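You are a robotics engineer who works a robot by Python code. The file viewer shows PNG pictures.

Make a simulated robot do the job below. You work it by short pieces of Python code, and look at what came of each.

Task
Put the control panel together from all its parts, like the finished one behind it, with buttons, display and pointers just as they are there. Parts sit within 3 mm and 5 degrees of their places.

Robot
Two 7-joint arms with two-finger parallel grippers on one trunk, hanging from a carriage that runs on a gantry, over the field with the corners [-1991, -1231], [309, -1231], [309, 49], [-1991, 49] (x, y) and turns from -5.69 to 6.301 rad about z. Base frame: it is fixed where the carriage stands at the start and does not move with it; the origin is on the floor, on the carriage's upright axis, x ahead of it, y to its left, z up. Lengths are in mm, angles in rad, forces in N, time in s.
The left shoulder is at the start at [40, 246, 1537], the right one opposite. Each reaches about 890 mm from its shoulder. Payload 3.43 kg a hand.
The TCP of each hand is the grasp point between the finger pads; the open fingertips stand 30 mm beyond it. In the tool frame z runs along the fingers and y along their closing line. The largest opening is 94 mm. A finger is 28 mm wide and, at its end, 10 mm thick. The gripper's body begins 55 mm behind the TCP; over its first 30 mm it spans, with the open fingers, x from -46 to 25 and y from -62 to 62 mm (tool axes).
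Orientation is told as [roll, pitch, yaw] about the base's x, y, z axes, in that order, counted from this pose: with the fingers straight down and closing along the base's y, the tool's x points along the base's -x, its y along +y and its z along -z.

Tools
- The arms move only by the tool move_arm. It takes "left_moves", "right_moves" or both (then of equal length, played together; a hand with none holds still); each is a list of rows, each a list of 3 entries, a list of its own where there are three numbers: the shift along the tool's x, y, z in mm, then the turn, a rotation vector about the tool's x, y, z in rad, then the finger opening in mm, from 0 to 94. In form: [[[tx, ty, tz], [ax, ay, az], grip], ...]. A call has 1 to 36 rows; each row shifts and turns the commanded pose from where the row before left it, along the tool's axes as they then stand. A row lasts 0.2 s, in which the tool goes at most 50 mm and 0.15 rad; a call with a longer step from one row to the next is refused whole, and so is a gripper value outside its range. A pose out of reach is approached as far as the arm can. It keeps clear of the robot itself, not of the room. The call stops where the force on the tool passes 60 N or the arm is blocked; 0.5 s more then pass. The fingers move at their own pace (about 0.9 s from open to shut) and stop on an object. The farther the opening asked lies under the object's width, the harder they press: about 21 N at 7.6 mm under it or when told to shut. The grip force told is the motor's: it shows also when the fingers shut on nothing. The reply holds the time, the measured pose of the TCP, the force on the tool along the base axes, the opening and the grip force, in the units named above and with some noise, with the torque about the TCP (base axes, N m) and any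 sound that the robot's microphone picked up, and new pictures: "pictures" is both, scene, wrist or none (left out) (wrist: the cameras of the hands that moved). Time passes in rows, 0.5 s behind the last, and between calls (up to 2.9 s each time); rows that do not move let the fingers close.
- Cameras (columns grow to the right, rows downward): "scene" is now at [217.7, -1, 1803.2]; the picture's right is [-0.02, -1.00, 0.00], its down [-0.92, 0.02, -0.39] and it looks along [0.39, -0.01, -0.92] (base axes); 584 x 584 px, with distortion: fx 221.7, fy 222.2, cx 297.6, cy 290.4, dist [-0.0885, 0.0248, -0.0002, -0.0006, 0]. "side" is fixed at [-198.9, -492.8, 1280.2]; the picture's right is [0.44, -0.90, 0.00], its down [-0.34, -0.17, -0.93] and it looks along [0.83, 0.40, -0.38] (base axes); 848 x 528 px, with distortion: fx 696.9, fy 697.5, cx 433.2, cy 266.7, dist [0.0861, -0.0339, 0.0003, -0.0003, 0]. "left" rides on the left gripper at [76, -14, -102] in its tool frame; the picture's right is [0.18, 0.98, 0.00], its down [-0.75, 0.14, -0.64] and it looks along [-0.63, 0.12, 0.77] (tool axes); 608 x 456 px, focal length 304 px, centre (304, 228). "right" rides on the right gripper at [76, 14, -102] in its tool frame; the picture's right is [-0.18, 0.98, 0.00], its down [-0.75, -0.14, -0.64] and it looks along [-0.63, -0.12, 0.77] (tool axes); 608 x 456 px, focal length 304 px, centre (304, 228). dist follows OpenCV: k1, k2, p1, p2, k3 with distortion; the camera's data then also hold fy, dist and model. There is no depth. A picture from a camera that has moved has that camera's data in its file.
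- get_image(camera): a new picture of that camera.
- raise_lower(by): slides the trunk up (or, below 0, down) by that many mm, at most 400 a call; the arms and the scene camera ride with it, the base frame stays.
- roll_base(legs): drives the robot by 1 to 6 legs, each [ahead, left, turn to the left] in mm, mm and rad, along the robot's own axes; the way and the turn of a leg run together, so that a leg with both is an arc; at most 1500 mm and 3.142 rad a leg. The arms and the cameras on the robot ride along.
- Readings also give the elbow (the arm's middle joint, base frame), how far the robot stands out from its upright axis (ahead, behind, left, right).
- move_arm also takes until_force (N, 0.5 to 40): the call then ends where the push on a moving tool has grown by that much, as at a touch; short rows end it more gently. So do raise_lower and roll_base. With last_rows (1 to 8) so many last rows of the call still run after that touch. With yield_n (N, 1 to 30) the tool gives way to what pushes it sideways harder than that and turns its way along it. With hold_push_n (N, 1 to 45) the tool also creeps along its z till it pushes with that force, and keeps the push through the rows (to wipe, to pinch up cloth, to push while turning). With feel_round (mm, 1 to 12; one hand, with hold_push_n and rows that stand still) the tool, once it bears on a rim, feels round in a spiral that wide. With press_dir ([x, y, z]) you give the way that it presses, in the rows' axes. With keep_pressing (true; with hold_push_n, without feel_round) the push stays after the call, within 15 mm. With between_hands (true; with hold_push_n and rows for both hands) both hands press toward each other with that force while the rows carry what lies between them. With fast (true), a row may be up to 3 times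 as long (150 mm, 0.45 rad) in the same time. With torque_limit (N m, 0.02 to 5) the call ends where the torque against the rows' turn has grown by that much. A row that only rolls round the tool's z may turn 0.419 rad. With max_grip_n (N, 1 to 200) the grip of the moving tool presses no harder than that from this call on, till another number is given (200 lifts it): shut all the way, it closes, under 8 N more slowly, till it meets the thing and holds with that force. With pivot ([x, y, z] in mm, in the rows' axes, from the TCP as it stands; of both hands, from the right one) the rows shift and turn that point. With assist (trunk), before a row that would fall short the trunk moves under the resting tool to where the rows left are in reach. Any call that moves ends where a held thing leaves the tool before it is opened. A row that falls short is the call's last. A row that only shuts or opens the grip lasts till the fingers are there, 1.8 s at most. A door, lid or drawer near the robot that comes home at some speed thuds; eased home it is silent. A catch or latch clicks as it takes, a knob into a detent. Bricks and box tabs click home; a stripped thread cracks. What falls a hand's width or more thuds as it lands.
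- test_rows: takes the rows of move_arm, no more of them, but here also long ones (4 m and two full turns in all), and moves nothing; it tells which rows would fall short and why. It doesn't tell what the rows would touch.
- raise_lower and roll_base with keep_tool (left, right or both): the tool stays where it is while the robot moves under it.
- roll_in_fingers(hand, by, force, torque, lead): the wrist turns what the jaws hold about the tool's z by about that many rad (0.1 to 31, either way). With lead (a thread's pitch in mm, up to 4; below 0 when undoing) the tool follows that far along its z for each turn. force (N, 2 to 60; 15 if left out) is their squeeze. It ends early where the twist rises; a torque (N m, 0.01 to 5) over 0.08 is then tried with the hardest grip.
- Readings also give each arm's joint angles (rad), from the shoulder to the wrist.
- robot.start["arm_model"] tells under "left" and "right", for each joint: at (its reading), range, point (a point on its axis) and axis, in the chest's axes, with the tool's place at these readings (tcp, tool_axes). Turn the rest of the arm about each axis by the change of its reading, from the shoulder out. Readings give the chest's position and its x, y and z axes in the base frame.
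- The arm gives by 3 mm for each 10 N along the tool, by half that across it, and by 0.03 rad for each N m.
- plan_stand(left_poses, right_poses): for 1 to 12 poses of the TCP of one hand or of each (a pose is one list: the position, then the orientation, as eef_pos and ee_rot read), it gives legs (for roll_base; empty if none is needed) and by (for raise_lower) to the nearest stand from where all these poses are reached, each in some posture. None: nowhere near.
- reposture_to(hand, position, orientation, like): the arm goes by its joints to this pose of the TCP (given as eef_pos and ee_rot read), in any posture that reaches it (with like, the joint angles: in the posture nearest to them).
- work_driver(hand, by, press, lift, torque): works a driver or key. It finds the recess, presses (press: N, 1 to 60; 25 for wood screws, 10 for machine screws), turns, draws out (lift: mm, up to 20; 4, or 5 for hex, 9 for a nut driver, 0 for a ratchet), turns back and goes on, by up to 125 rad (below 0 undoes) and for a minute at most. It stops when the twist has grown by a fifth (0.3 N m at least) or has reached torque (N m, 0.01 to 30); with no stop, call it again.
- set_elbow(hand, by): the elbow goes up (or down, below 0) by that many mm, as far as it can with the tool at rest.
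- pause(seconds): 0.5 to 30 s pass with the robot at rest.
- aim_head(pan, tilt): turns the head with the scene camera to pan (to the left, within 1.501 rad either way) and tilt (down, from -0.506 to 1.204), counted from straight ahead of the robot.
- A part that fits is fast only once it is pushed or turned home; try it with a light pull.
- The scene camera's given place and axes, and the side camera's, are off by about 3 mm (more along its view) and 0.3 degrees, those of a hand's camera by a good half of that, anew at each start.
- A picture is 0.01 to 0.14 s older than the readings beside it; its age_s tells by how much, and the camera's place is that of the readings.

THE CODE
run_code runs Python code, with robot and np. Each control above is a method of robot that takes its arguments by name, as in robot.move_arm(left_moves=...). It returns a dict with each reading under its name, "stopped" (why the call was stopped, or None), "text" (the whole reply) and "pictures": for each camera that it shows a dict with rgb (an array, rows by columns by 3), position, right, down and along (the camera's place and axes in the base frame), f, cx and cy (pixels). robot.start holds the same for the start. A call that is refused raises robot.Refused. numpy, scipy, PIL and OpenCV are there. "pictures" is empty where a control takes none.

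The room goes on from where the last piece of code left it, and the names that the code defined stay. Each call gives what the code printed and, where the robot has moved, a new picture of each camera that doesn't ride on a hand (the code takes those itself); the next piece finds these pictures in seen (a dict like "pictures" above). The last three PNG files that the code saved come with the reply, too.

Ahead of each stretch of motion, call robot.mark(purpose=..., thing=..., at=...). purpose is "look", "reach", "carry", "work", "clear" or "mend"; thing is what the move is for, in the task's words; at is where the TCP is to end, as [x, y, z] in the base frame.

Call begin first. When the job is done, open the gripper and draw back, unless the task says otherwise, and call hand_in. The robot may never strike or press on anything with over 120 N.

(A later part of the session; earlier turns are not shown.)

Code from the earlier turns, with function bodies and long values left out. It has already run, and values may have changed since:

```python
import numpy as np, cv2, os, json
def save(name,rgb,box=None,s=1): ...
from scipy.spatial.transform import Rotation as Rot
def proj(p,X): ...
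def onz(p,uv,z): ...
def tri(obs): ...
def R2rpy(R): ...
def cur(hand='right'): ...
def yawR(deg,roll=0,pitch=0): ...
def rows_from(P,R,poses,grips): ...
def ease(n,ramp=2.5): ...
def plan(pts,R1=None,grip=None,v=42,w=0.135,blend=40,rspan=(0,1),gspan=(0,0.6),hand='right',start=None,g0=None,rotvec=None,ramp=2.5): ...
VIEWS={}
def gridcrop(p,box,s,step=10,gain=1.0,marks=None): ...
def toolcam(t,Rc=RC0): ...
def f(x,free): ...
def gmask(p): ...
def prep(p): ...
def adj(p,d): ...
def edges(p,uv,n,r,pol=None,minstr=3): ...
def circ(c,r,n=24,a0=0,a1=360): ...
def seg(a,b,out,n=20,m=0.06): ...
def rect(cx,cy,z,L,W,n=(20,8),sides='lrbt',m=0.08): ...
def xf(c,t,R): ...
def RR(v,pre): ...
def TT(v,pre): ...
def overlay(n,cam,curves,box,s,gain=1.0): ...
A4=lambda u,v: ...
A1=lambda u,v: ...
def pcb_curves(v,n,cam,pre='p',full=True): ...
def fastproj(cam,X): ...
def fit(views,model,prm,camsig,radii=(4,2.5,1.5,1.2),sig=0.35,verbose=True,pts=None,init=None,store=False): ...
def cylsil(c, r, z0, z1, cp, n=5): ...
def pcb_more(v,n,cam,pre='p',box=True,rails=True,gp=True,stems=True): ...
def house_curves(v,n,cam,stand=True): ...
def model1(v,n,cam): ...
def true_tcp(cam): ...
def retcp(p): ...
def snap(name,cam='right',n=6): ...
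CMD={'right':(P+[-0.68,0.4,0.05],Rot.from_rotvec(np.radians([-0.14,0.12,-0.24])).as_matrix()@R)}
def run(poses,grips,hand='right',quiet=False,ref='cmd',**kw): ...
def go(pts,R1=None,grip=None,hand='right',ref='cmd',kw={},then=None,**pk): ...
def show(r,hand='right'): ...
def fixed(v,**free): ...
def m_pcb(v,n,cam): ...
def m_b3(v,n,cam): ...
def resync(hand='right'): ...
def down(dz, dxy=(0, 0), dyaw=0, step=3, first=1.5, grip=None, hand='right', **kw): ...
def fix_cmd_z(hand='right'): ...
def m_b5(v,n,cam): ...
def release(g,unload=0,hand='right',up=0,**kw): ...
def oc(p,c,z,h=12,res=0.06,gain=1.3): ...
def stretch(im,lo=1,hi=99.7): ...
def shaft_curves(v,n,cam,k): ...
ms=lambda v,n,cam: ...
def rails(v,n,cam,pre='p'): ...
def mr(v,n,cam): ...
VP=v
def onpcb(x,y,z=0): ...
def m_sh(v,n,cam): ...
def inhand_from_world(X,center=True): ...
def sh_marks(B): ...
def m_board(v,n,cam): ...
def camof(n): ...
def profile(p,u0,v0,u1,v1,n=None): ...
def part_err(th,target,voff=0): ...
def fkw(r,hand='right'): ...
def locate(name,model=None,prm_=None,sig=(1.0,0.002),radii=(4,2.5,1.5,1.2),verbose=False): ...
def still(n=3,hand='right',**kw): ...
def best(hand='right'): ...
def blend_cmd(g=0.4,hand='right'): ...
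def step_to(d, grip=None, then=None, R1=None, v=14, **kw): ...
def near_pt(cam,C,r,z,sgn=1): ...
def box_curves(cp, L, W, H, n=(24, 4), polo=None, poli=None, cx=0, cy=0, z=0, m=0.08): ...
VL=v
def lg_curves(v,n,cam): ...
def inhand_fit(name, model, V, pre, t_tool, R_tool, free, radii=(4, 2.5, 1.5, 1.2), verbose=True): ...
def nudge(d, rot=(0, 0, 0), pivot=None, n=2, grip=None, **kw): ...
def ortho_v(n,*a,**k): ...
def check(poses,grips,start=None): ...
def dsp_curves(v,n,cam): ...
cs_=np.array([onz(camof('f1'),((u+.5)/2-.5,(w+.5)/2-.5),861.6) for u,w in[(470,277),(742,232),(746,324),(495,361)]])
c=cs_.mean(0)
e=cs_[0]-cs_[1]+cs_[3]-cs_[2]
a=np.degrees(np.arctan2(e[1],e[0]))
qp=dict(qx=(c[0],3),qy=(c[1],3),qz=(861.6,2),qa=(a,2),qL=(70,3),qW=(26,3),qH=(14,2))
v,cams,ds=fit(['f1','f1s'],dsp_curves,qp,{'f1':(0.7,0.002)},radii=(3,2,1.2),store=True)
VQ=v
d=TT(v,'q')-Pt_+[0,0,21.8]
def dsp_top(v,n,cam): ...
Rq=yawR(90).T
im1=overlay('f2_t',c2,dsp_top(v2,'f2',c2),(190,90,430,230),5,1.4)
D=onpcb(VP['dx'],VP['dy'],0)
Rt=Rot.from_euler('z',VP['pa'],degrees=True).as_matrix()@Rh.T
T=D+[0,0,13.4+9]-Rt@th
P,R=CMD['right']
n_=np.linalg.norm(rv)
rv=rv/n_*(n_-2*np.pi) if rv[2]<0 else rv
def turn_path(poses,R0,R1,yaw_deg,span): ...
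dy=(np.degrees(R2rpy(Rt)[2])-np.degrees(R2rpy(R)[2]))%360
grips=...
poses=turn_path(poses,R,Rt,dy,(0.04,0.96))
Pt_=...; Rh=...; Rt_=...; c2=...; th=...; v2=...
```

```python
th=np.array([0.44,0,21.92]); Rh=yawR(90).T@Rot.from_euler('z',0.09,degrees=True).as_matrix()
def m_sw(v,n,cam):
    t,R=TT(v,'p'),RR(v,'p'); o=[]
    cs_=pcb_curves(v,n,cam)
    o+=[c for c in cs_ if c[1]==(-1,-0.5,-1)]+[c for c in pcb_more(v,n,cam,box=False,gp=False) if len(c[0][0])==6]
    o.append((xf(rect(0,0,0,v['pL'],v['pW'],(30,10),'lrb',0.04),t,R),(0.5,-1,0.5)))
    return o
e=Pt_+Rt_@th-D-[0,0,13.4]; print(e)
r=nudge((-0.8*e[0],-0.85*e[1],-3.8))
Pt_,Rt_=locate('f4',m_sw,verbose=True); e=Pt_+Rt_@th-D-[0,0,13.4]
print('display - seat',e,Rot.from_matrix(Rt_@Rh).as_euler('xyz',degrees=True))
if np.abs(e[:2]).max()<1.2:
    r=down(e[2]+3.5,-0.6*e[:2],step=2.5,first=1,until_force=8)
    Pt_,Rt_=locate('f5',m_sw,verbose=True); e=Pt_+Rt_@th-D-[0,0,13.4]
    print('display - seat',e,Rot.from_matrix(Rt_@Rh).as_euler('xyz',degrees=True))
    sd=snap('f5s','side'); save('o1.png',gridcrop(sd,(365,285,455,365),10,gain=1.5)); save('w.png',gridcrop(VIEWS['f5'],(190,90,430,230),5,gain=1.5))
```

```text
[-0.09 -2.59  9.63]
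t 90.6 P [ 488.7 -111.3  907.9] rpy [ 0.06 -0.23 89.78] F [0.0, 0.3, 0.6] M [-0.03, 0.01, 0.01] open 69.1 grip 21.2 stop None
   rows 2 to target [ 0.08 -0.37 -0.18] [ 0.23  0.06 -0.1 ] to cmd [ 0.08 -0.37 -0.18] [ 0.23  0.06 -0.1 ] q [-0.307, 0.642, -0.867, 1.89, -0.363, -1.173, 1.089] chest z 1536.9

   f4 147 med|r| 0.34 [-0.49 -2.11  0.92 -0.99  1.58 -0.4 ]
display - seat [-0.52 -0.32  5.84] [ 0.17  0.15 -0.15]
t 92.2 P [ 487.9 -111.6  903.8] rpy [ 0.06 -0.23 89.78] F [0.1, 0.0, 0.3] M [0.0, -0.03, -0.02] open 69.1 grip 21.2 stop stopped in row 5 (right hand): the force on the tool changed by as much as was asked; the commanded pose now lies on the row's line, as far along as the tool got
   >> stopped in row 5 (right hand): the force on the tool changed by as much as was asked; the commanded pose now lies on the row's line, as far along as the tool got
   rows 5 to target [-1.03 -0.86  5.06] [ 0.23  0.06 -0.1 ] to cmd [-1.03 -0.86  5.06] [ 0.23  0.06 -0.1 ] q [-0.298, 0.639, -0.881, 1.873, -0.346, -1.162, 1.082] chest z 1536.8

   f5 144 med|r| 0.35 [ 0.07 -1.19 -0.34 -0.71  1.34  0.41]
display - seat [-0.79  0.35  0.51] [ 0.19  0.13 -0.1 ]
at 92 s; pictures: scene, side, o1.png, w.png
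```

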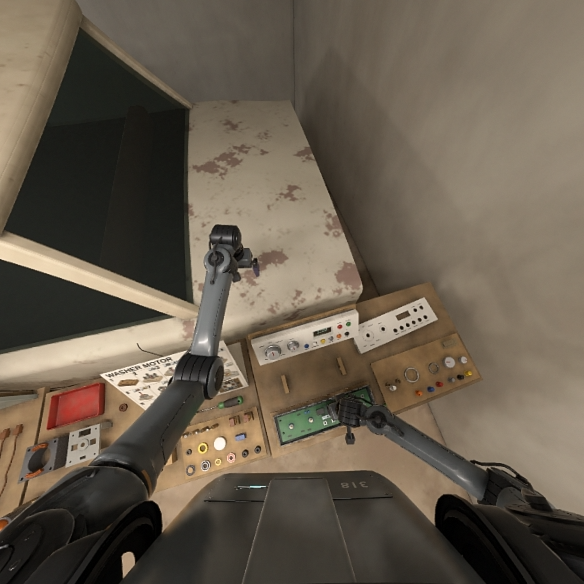

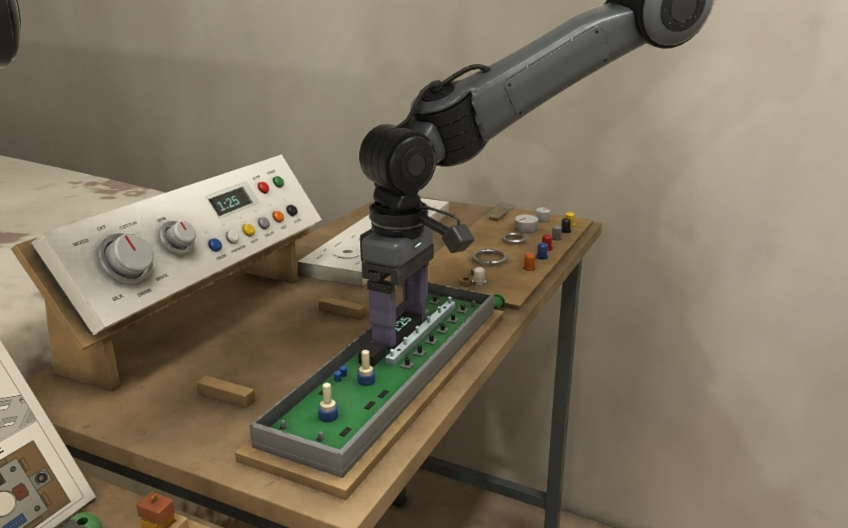

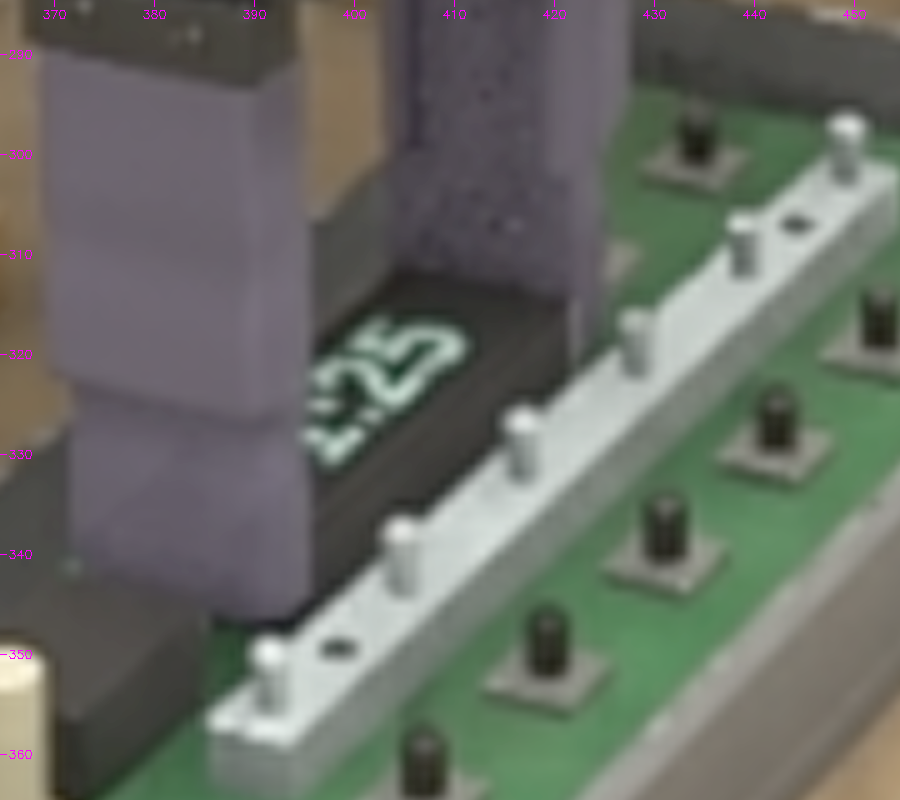

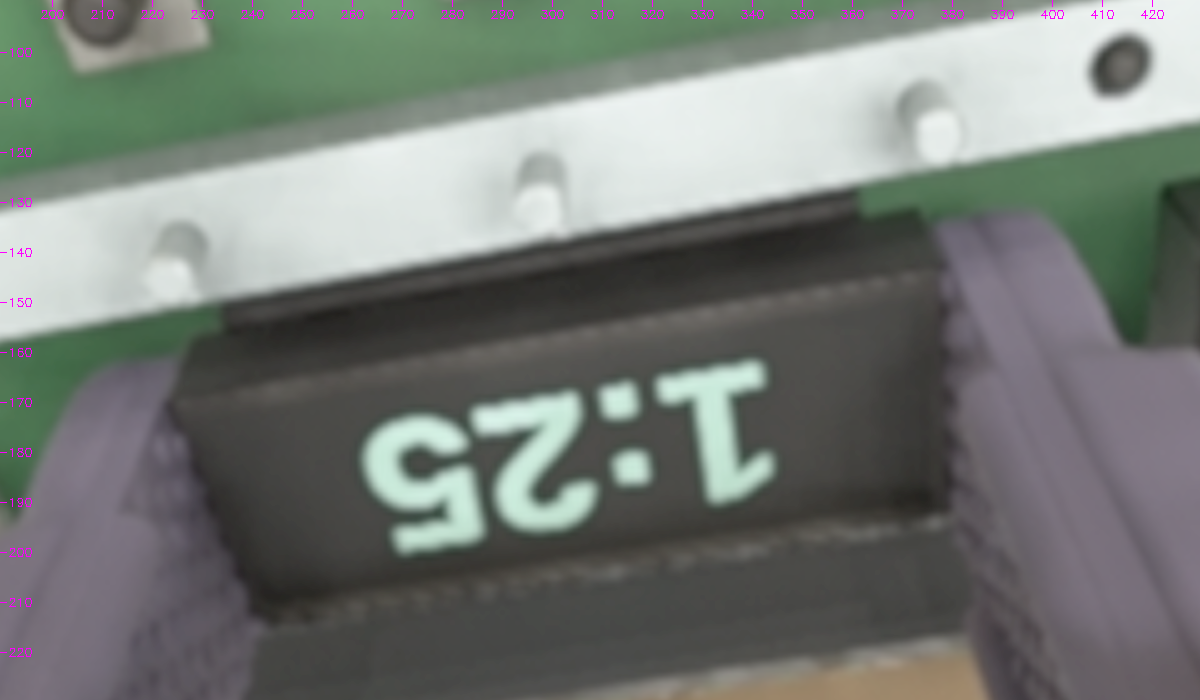

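```python
fix_cmd_z()
robot.mark(purpose='clear',thing='display',at=[488.5,-111.5,935])
r=run(*release(76))
a=[gridcrop(VIEWS['e1'],(20,40,140,130),7),gridcrop(VIEWS['e1'],(0,195,120,285),7)]
b=[gridcrop(VIEWS['f1'],(528,175,608,250),10)[:630],gridcrop(VIEWS['a1'],(50,50,138,113),10)]
save('o1.png',np.vstack([np.hstack(a),np.hstack(b)]))
save('o2.png',np.hstack([gridcrop(VIEWS['side0'],(515,205,585,275),12),gridcrop(VIEWS['right0'],(390,75,440,145),12)]))
```

```text
t 93.0 P [ 487.9 -111.6  903.8] rpy [ 0.06 -0.23 89.78] F [1.0, 0.3, -0.2] M [-0.01, -0.02, -0.03] open 75.9 grip 0.2 stop None
   rows 1 to target [-1.03 -0.86  0.  ] [ 0.23  0.06 -0.1 ] to cmd [-1.03 -0.86  0.  ] [ 0.23  0.06 -0.1 ] q [-0.297, 0.637, -0.881, 1.873, -0.346, -1.164, 1.08] chest z 1536.9
at 93 s; pictures: scene, side, o1.png, o2.png
```

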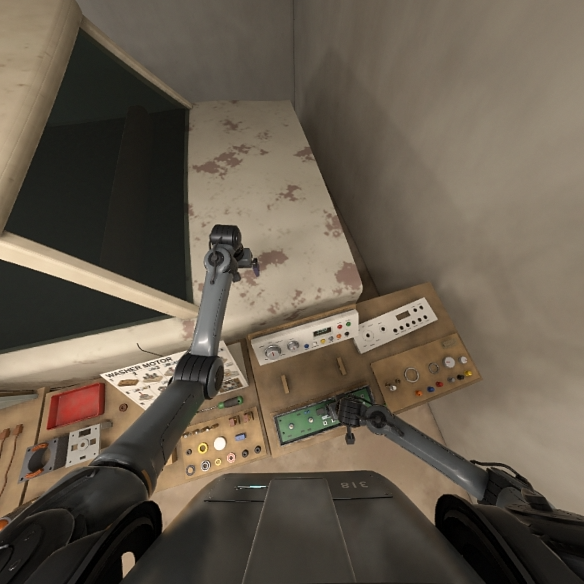

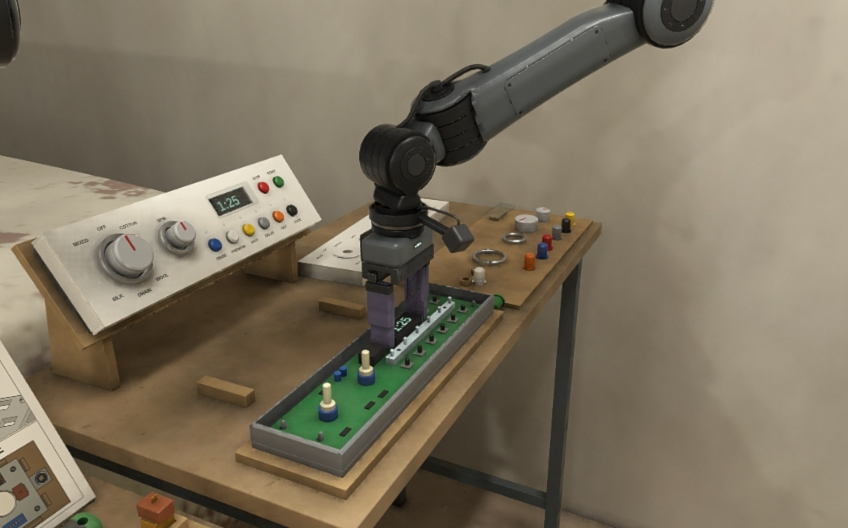

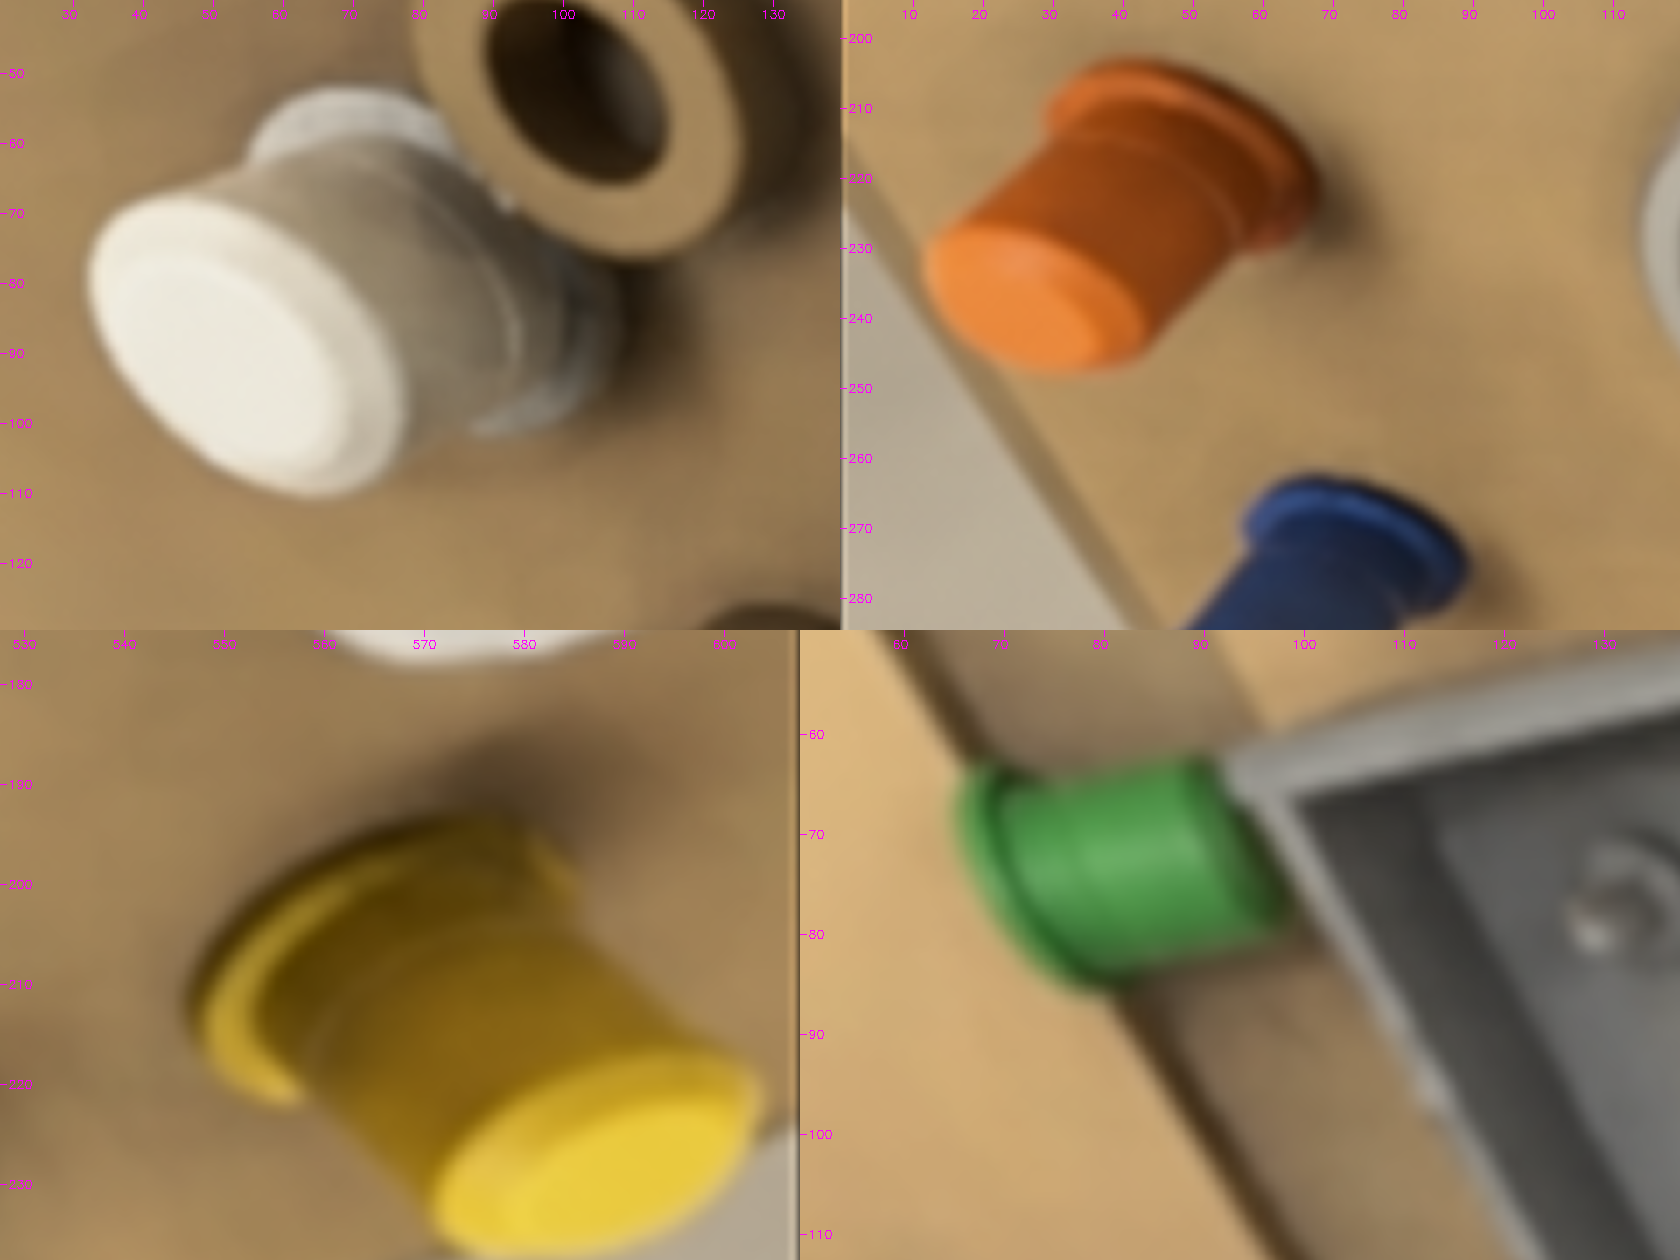

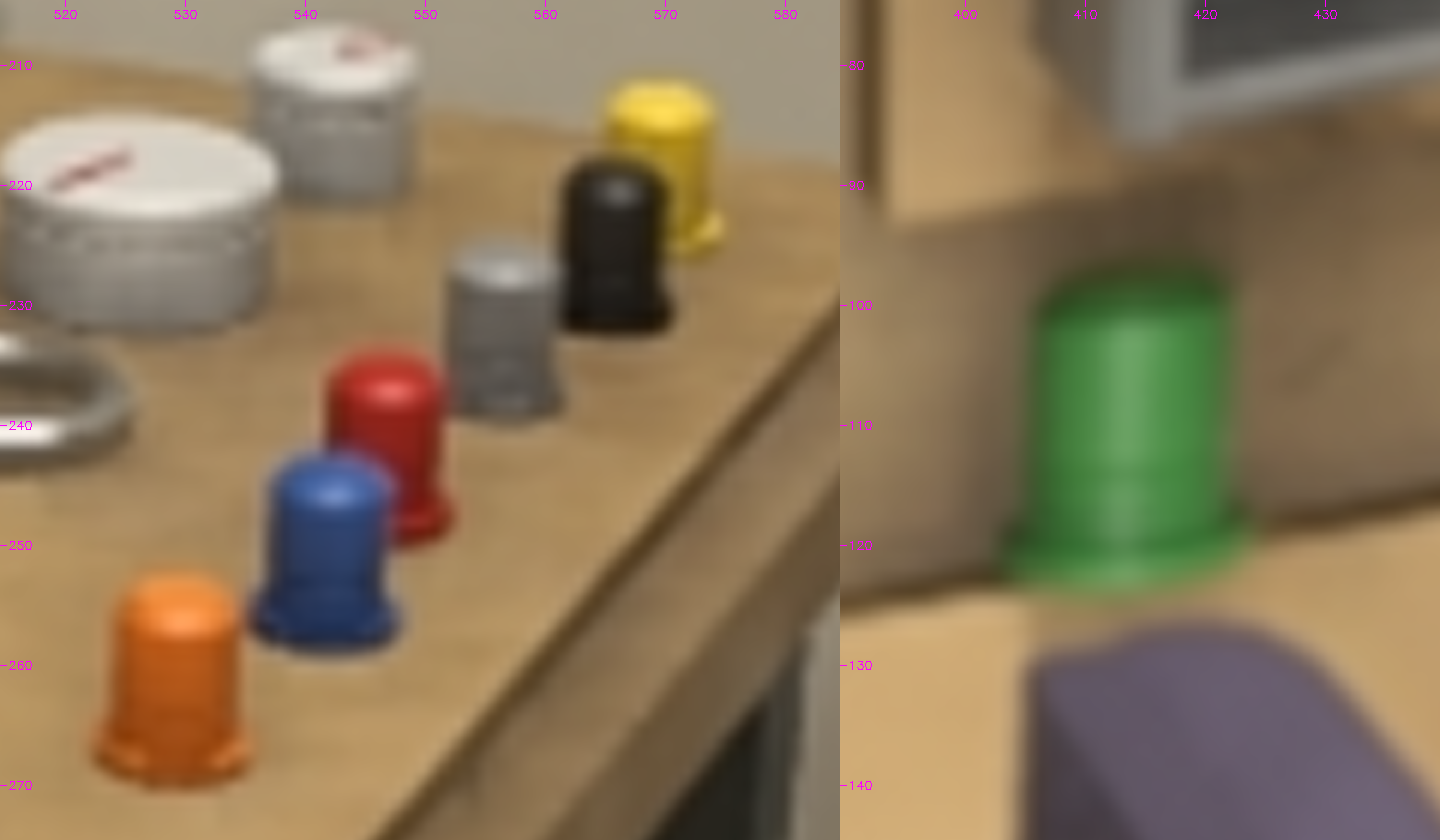

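```python
COL=dict(white=(0.2,0.5,1),orange=(1,-0.3,-1),blue=(-1,-0.6,0.6),red=(0.3,-1,-0.6),grey=(-0.7,0,1),black=(-1,-1,-0.5),yellow=(0.4,0.5,-1),green=(-1,0.3,-0.5))
def btn_local(v,cp,pol=None,inner=True,flange=True):
    a=np.degrees(np.arctan2(cp[1],cp[0])); el=np.arctan2(cp[2]-v['bz'],np.hypot(*cp[:2])); o=[]
    if flange: o.append((circ((0,0,0.3),v['bf'],14,a-85,a+85),pol))
    zlo=min(v['bz']-4,2+np.sqrt(max(v['bf']**2-v['br']**2,1))*np.tan(el)+1)
    o.append((cylsil((0,0),v['br'],zlo,v['bz']-1,cp,6),pol))
    if el>np.radians(42): o.append((circ((0,0,v['bz']),v['br'],14,a+95,a+265),pol))
    else:
        o.append((circ((0,0,v['bz']),v['br'],4,a+95,a+125),pol)); o.append((circ((0,0,v['bz']),v['br'],4,a-125,a-95),pol)); o.append((circ((0,0,v['bh']),v['bt'],6,a+140,a+220),pol))
    if inner: o.append((circ((0,0,v['bz']),v['br'],12,a-70,a+70),-1))
    return o
def btn_curves(v,n,cam,pre,pol=None,**k):
    t,R=TT(v,pre),RR(v,pre); cp=R.T@(cam['position']-t)
    return [(xf(c,t,R),p_) for c,p_ in btn_local(v,cp,pol,**k)]
side=camof('side0')
BP={c:onz(side,uv,873) for c,uv in dict(orange=(529.5,255),blue=(542,244.8),red=(546.7,236.3),grey=(556.5,227),black=(565.7,220),yellow=(569.7,213.7),white=(479.3,269.3)).items()}
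print(BP)
print(tri([(side,(529.5,254.5)),(camof('e1'),(25,240))]),tri([(side,(479.3,269)),(camof('e1'),(51,92))]),tri([(side,(569.7,213.3)),(camof('f1'),(589,230))]))
bp=dict(bf=(11,1),br=(8.5,0.7),bz=(23,2),bh=(25,2),bt=(6.5,1),z0=(848,1.5))
for c in BP: bp[c+'x']=(BP[c][0],5); bp[c+'y']=(BP[c][1],5)
seen_in=dict(e1=['white','orange','blue'],f1=['yellow'],a1=['white'],side0=list(BP),left0=['white','orange','blue','red'])
def m_btn(v,n,cam):
    o=[]
    for c in seen_in[n]: o+=btn_curves(dict(v,**{c+'z':v['z0']}),n,cam,c,pol=tuple(-np.array(COL[c])),inner=(n in('e1','f1')))
    return o
v,cams,ds=fit(list(seen_in),m_btn,bp,{'e1':(0.7,0.002)},radii=(5,4,3,2,1.2)); VB=v
save('o1.png',np.hstack([overlay('e1',cams['e1'],m_btn(v,'e1',cams['e1']),(0,40,130,310),4),overlay('side0',cams['side0'],m_btn(v,'side0',cams['side0']),(465,200,585,290),12)]))
```

```text
{'orange': array([ 807.35, -177.69,  873.  ]), 'blue': array([ 860.96, -181.53,  873.  ]), 'red': array([ 904.49, -176.15,  873.  ]), 'grey': array([ 959.15, -177.28,  873.  ]), 'black': array([1004.5 , -181.18,  873.  ]), 'yellow': array([1044.03, -177.67,  873.  ]), 'white': array([ 716.29, -127.96,  873.  ])}
(array([ 815.27, -174.91,  870.02]), array([-0.18,  0.33, -0.05,  0.12])) (array([ 723.61, -124.73,  869.86]), array([-0.2 ,  0.18, -0.05,  0.06])) (array([1053.37, -174.89,  870.01]), array([-0.22,  0.32,  0.07,  0.08]))
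bf=10.49(0.09)  br=8.21(0.04)  bz=21.08(0.15)  bh=24.04(0.38)  bt=5.25(0.59)  z0=847.55(0.16)  orangex=815.37(0.17)  orangey=-175.02(0.14)  bluex=870.46(0.22)  bluey=-178.32(0.17)  redx=913.30(0.90)  redy=-173.68(0.34)  greyx=973.18(1.08)  greyy=-174.39(0.43)  blackx=1016.70(0.87)  blacky=-178.46(0.34)  yellowx=1053.28(0.11)  yellowy=-173.47(0.21)  whitex=723.60(0.13)  whitey=-124.26(0.11)
   e1 148 med|r| 0.21 [ 0.84 -0.71 -0.07 -0.73 -0.98 -0.57]
   f1 50 med|r| 0.36 
   a1 40 med|r| 0.30 
   side0 258 med|r| 0.23 
   left0 92 med|r| 0.31
at 93 s; pictures: o1.png
```

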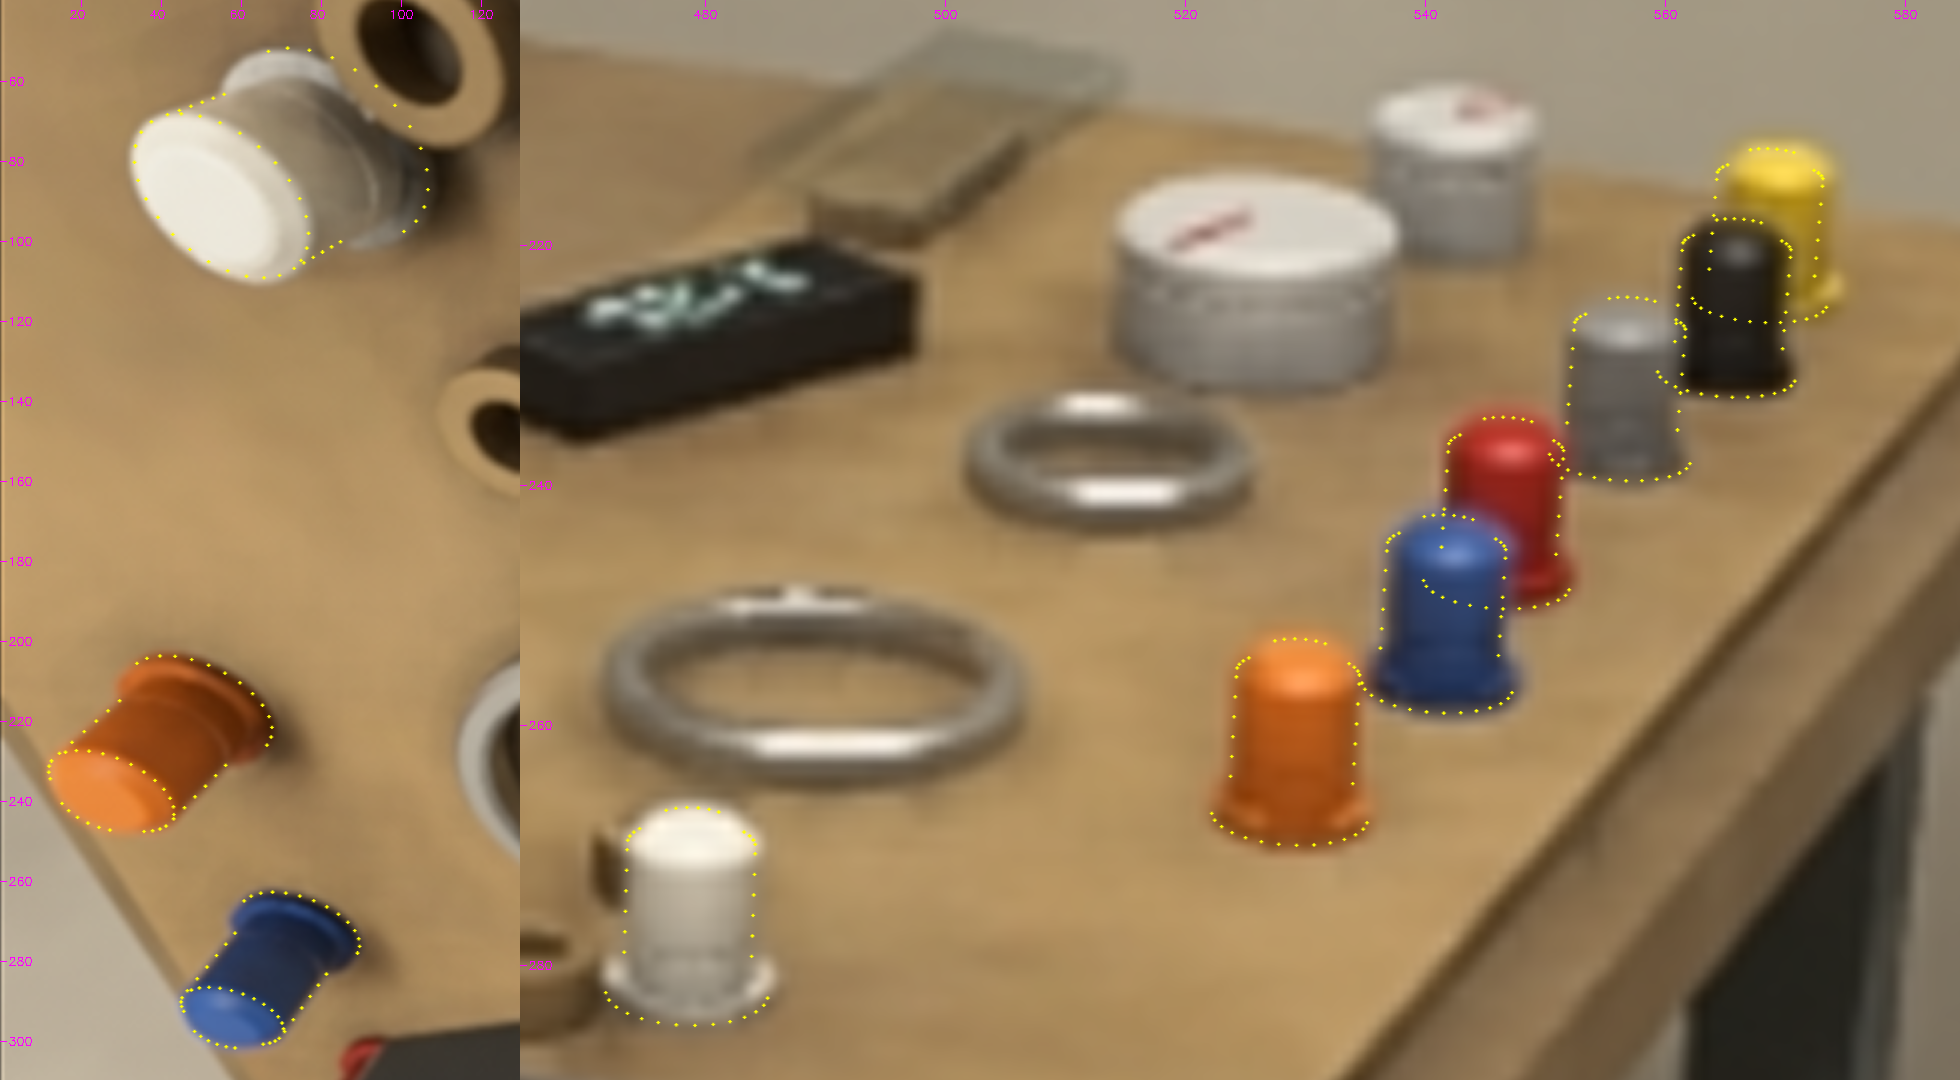

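```python
def swxy(v,k): return (v['s0']+v['sp']*k,v['sy']) if k<6 else (v['s%d'%k],v['sy2'])
def sw_curves(v,n,cam,ks=range(8)):
    t,R=TT(v,'p'),RR(v,'p'); cp=R.T@(cam['position']-t); o=[]
    for k in ks:
        x,y=swxy(v,k); a=np.degrees(np.arctan2(cp[1]-y,cp[0]-x)); h=v['sw']/2
        for s_,vis in (('l',cp[0]<x-h),('r',cp[0]>x+h),('b',cp[1]<y-h),('t',cp[1]>y+h)):
            o.append((rect(x,y,v['sh'],v['sw'],v['sw'],(4,4),s_,0.14),(-1,-0.6,-1)))
        o.append((circ((x,y,v['sh']),v['tr'],8,a-85,a+85),1))
    return [(xf(c,t,R),pol) for c,pol in o]
def m_g(v,n,cam):
    if n in('b1','b2','b3'): pass
    t,R=TT(v,'p'),RR(v,'p')
    o=sw_curves(v,n,cam)
    if n!='b1': o.append((xf(rect(0,0,0,v['pL'],v['pW'],(30,10),'lrbt' if n[0] in 'cd' else 'lrb',0.04),t,R),(0.5,-1,0.5)))
    if n[0] in 'bcde': o+=rails(v,n,cam)
    if n in('b3','b5','c4'): o+=[c for c in pcb_curves(v,n,cam,full=False) if c[1] in((0,0,-1),-1)]+[c for c in pcb_more(v,n,cam,box=False,stems=False)]
    return o
vw=['b5','c1','c2','c4','d1','e3','e5','f3','f5']
v,cams,ds=fit(vw,m_g,fixed(VP,px=1,py=1,pz=1,pa=0.3,s0=1,sp=0.3,sy=1,s6=1,s7=1,sy2=1,sh=1,sw=1,tr=0.5,pW=1,pL=1,dx=1,dy=1,dL=1,dW=1,rt=0.5,rh=0.5,e1=1,e2=1,eh=1),{n:(0.9,0.002) for n in vw},radii=(2.5,1.5,1.2),store=True)
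VP2=v
save('o1.png',np.vstack([overlay('f5',cams['f5'],m_g(v,'f5',cams['f5']),(40,10,480,130),4),overlay('b5',cams['b5'],m_g(v,'b5',cams['b5']),(0,55,440,175),4)]))
save('o2.png',gridcrop(VIEWS['f5s'],(400,315,460,370),16,gain=1.5,marks=[proj(camof('f5s'),[onpcb(*swxy(v,k),z) for k in range(4) for z in(2.7,6,8,10)])]))
```

```text
px=433.73(0.31)  py=-131.89(0.30)  pz=867.90(0.36)  pa=0.04(0.04)  pL=360.43(0.52)  pW=84.02(0.13)  e1=-135.35(0.25)  e2=-60.26(0.15)  eh=10.61(0.19)  s0=-12.20(0.12)  sp=32.08(0.05)  sy=-25.87(0.05)  s6=122.10(0.19)  s7=156.13(0.23)  sy2=20.08(0.06)  sh=2.64(0.12)  sw=11.99(0.03)  tr=2.62(0.02)  dx=55.07(0.13)  dy=19.17(0.05)  dL=74.57(0.14)  dW=30.28(0.08)  rt=2.94(0.06)  rh=3.80(0.16)
   b5 262 med|r| 0.25 [ 0.24 -0.63 -0.01 -0.48  0.14  0.61]
   c1 121 med|r| 0.15 [ 0.16  0.31 -0.42  0.28  0.05 -1.37]
   c2 96 med|r| 0.14 [ 1.33  0.56  0.43  0.5  -0.69 -1.99]
   c4 167 med|r| 0.22 [-0.    0.17  0.31  1.04 -1.26 -0.05]
   d1 84 med|r| 0.19 [-0.3  -0.51 -0.36 -0.39  0.26 -0.88]
   e3 99 med|r| 0.22 [-0.66  0.95 -0.77  1.06  0.51  0.31]
   e5 92 med|r| 0.23 [-1.23 -0.54  0.33 -0.26  0.57 -0.03]
   f3 189 med|r| 0.20 [-0.2  -0.52  0.49 -0.3   1.17  1.75]
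   f5 188 med|r| 0.21 [ 0.5  -0.38 -0.28 -0.38  0.99  1.68]
at 93 s; pictures: o1.png, o2.png
```

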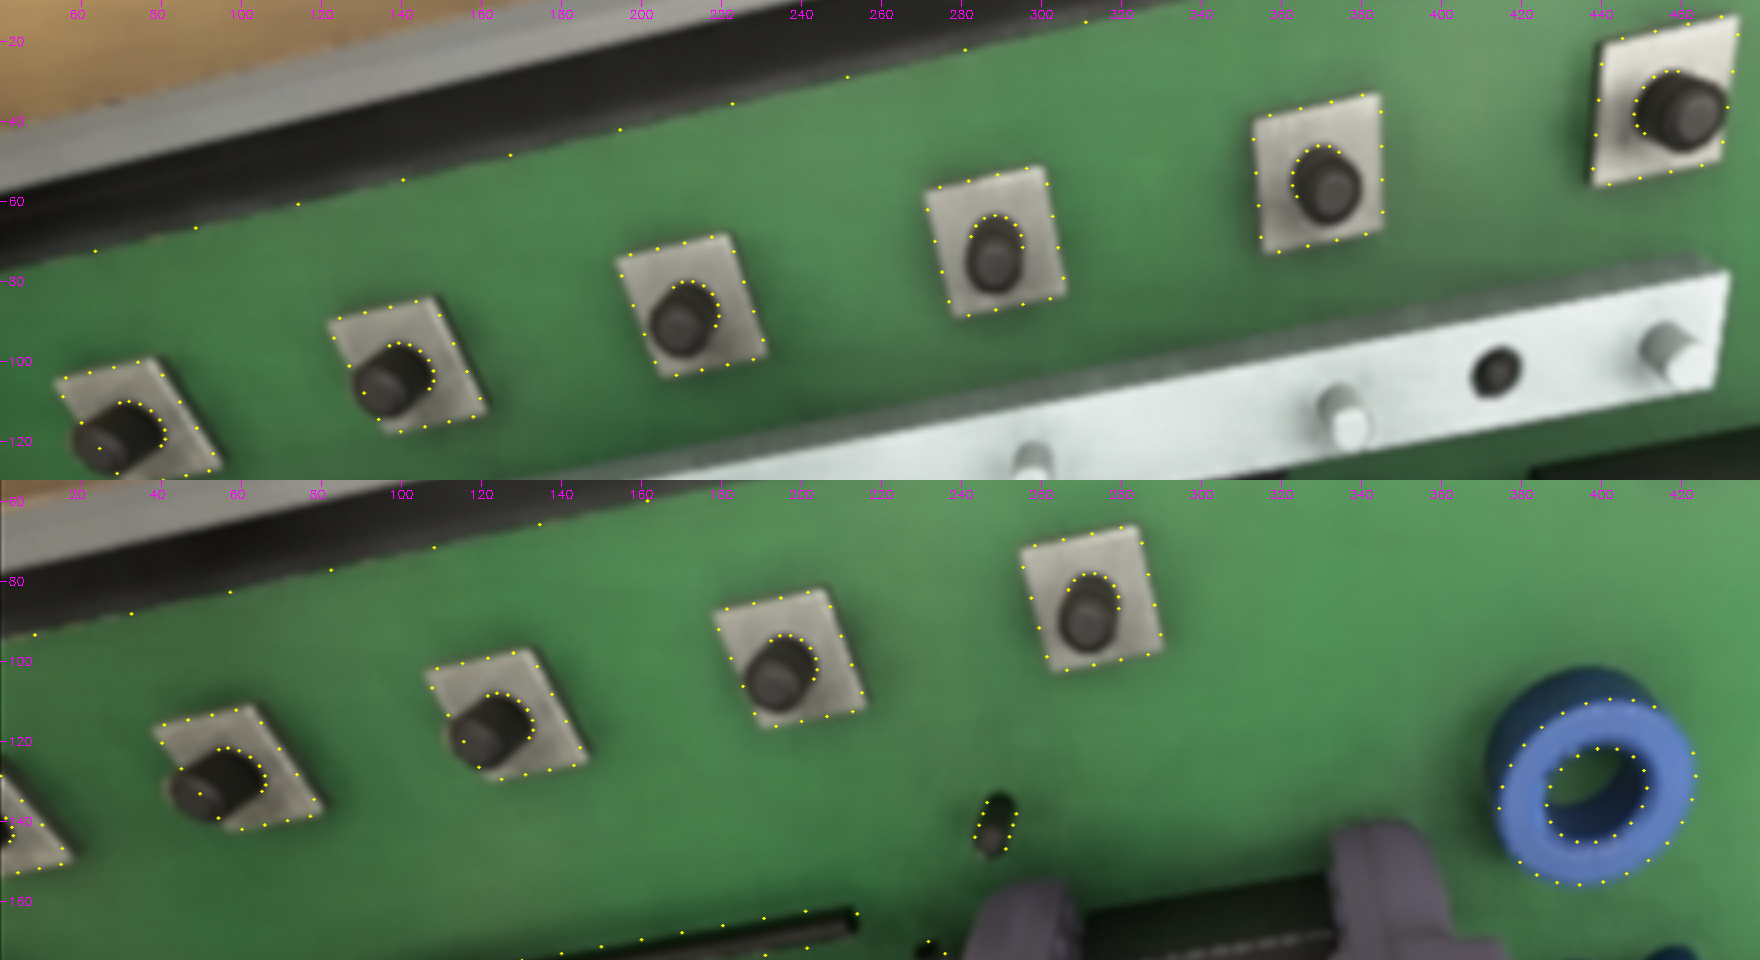

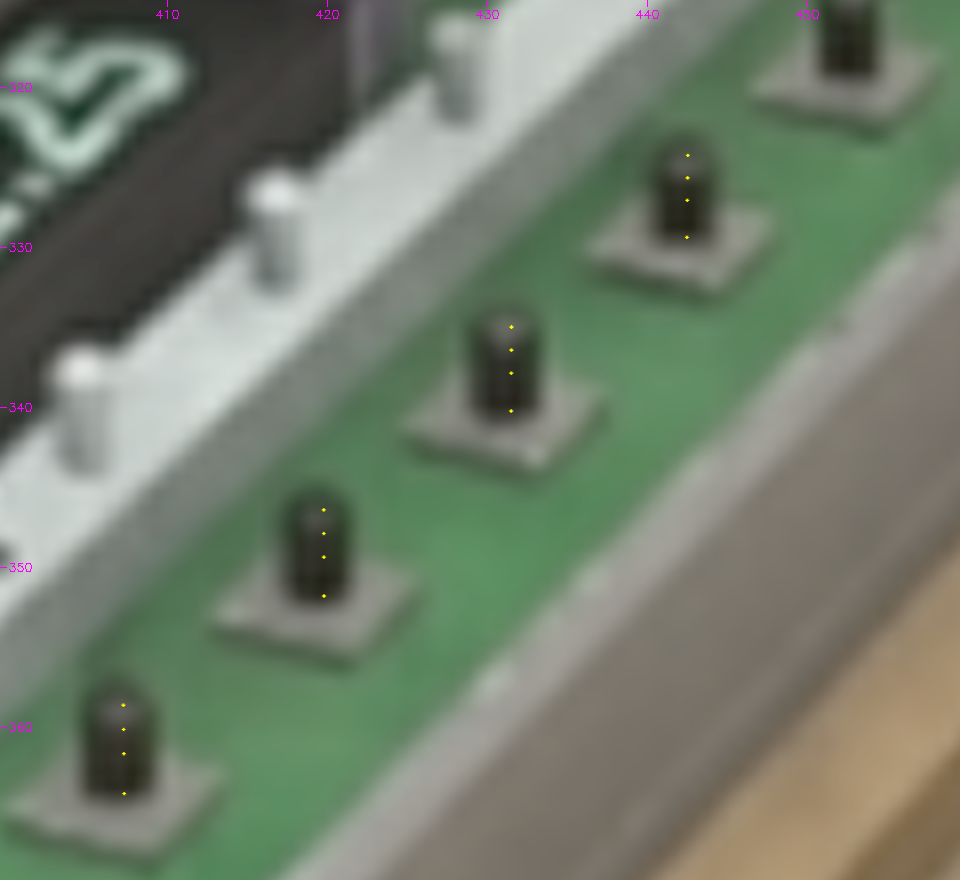

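```python
VP=dict(VP2); VP.update({k:VL[k] for k in('lL','lW','lh','lhr','lp','lpr')}); VP.update({k:VB[k] for k in('bf','br','bz','bh','bt')})
G=onpcb((VP['g1']+VP['g2'])/2,VP['gy'],9); VP.update(lx=G[0],ly=G[1],lz=G[2],la=0,lW=11)
v,cams,ds=fit(['f3','f5','f5s'],lg_curves,fixed(VP,lx=1,ly=1,lz=1,la=0.5,lW=1,lL=1,lh=0.5,lp=0.2,lpr=0.3),{},radii=(2.5,1.5,1.2)); VP=v
print(TT(VP,'l')-G)
SEAT=dict(blue=0,white=1,yellow=2,grey=3,orange=4,black=5,red=6,green=7); PLACED=[]
def m_ref(v,n,cam,skip=None):
    t,R=TT(v,'p'),RR(v,'p')
    o=sw_curves(v,n,cam,[k for c,k in SEAT.items() if c not in PLACED and c!=HELD[0]])
    o.append((xf(rect(0,0,0,v['pL'],v['pW'],(40,14),'rb',0.03),t,R),(0.5,-1,0.5)))
    o+=lg_curves(v,n,cam)
    return o
HELD=[None]
def btn_world(name,c,xy0,z0=None,sig=4,verbose=True,radii=(7,4,2.5,1.5,1.2)):
    V=dict(VB,ux=xy0[0],uy=xy0[1],uz=VB['z0'] if z0 is None else z0)
    m=lambda v,n,cam:btn_curves(v,n,cam,'u',pol=tuple(-np.array(COL[c])),inner=False)
    v,cams,ds=fit([name],m,fixed(V,ux=sig,uy=sig,uz=0.7),{},radii=radii,verbose=verbose)
    return TT(v,'u'),overlay(name,cams[name],m(v,name,cams[name]),(255,100,350,215),6,1.3)
def reach_btn(c,yaw=90,grip=27,zup=945):
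    X=np.array([VB[c+'x'],VB[c+'y']]); blend_cmd(0.5); P,R=CMD['right']
    robot.mark(purpose='reach',thing=c+' button',at=[round(X[0],1),round(X[1],1),887])
    r=go([(P[0],P[1],zup),(X[0],X[1],zup),(X[0],X[1],908)],yawR(yaw),grip=grip,v=46,blend=22,gspan=(0.12,1),rspan=(0.1,0.9))
    snap(c+'1'); U,im=btn_world(c+'1',c,X); P,R=cur(); print('button - tcp',U-P)
    return U,im
U,im=reach_btn('white')
save('w.png',VIEWS['white1']['rgb'],None,2); save('o1.png',im)
```

```text
lL=173.34(0.28)  lW=11.40(0.05)  lh=64.54(0.11)  lp=32.27(0.05)  lpr=2.03(0.04)  lx=502.05(0.05)  ly=-137.53(0.07)  lz=875.93(0.19)  la=-0.02(0.02)
   f3 153 med|r| 0.07 
   f5 153 med|r| 0.09 
   f5s 85 med|r| 0.18 
[ 0.58  0.34 -0.97]
t 95.2 P [ 723.6 -124.3  907.4] rpy [ 0.06 -0.06 90.3 ] F [-0.1, 0.3, -1.0] M [0.02, -0.03, 0.01] open 26.7 grip 0.0 stop None
   rows 9 to target [-0.   -0.04 -0.6 ] [0.06 0.06 0.3 ] to cmd [-0.   -0.04 -0.6 ] [0.06 0.06 0.3 ] q [-0.515, 0.862, -0.255, 1.759, -0.771, -0.742, 1.052] chest z 1535.9
ux=722.79(0.12)  uy=-123.03(0.29)  uz=848.64(0.56)
   white1 40 med|r| 0.49 
button - tcp [ -0.81   1.27 -58.76]
at 95 s; pictures: scene, side, w.png, o1.png
```

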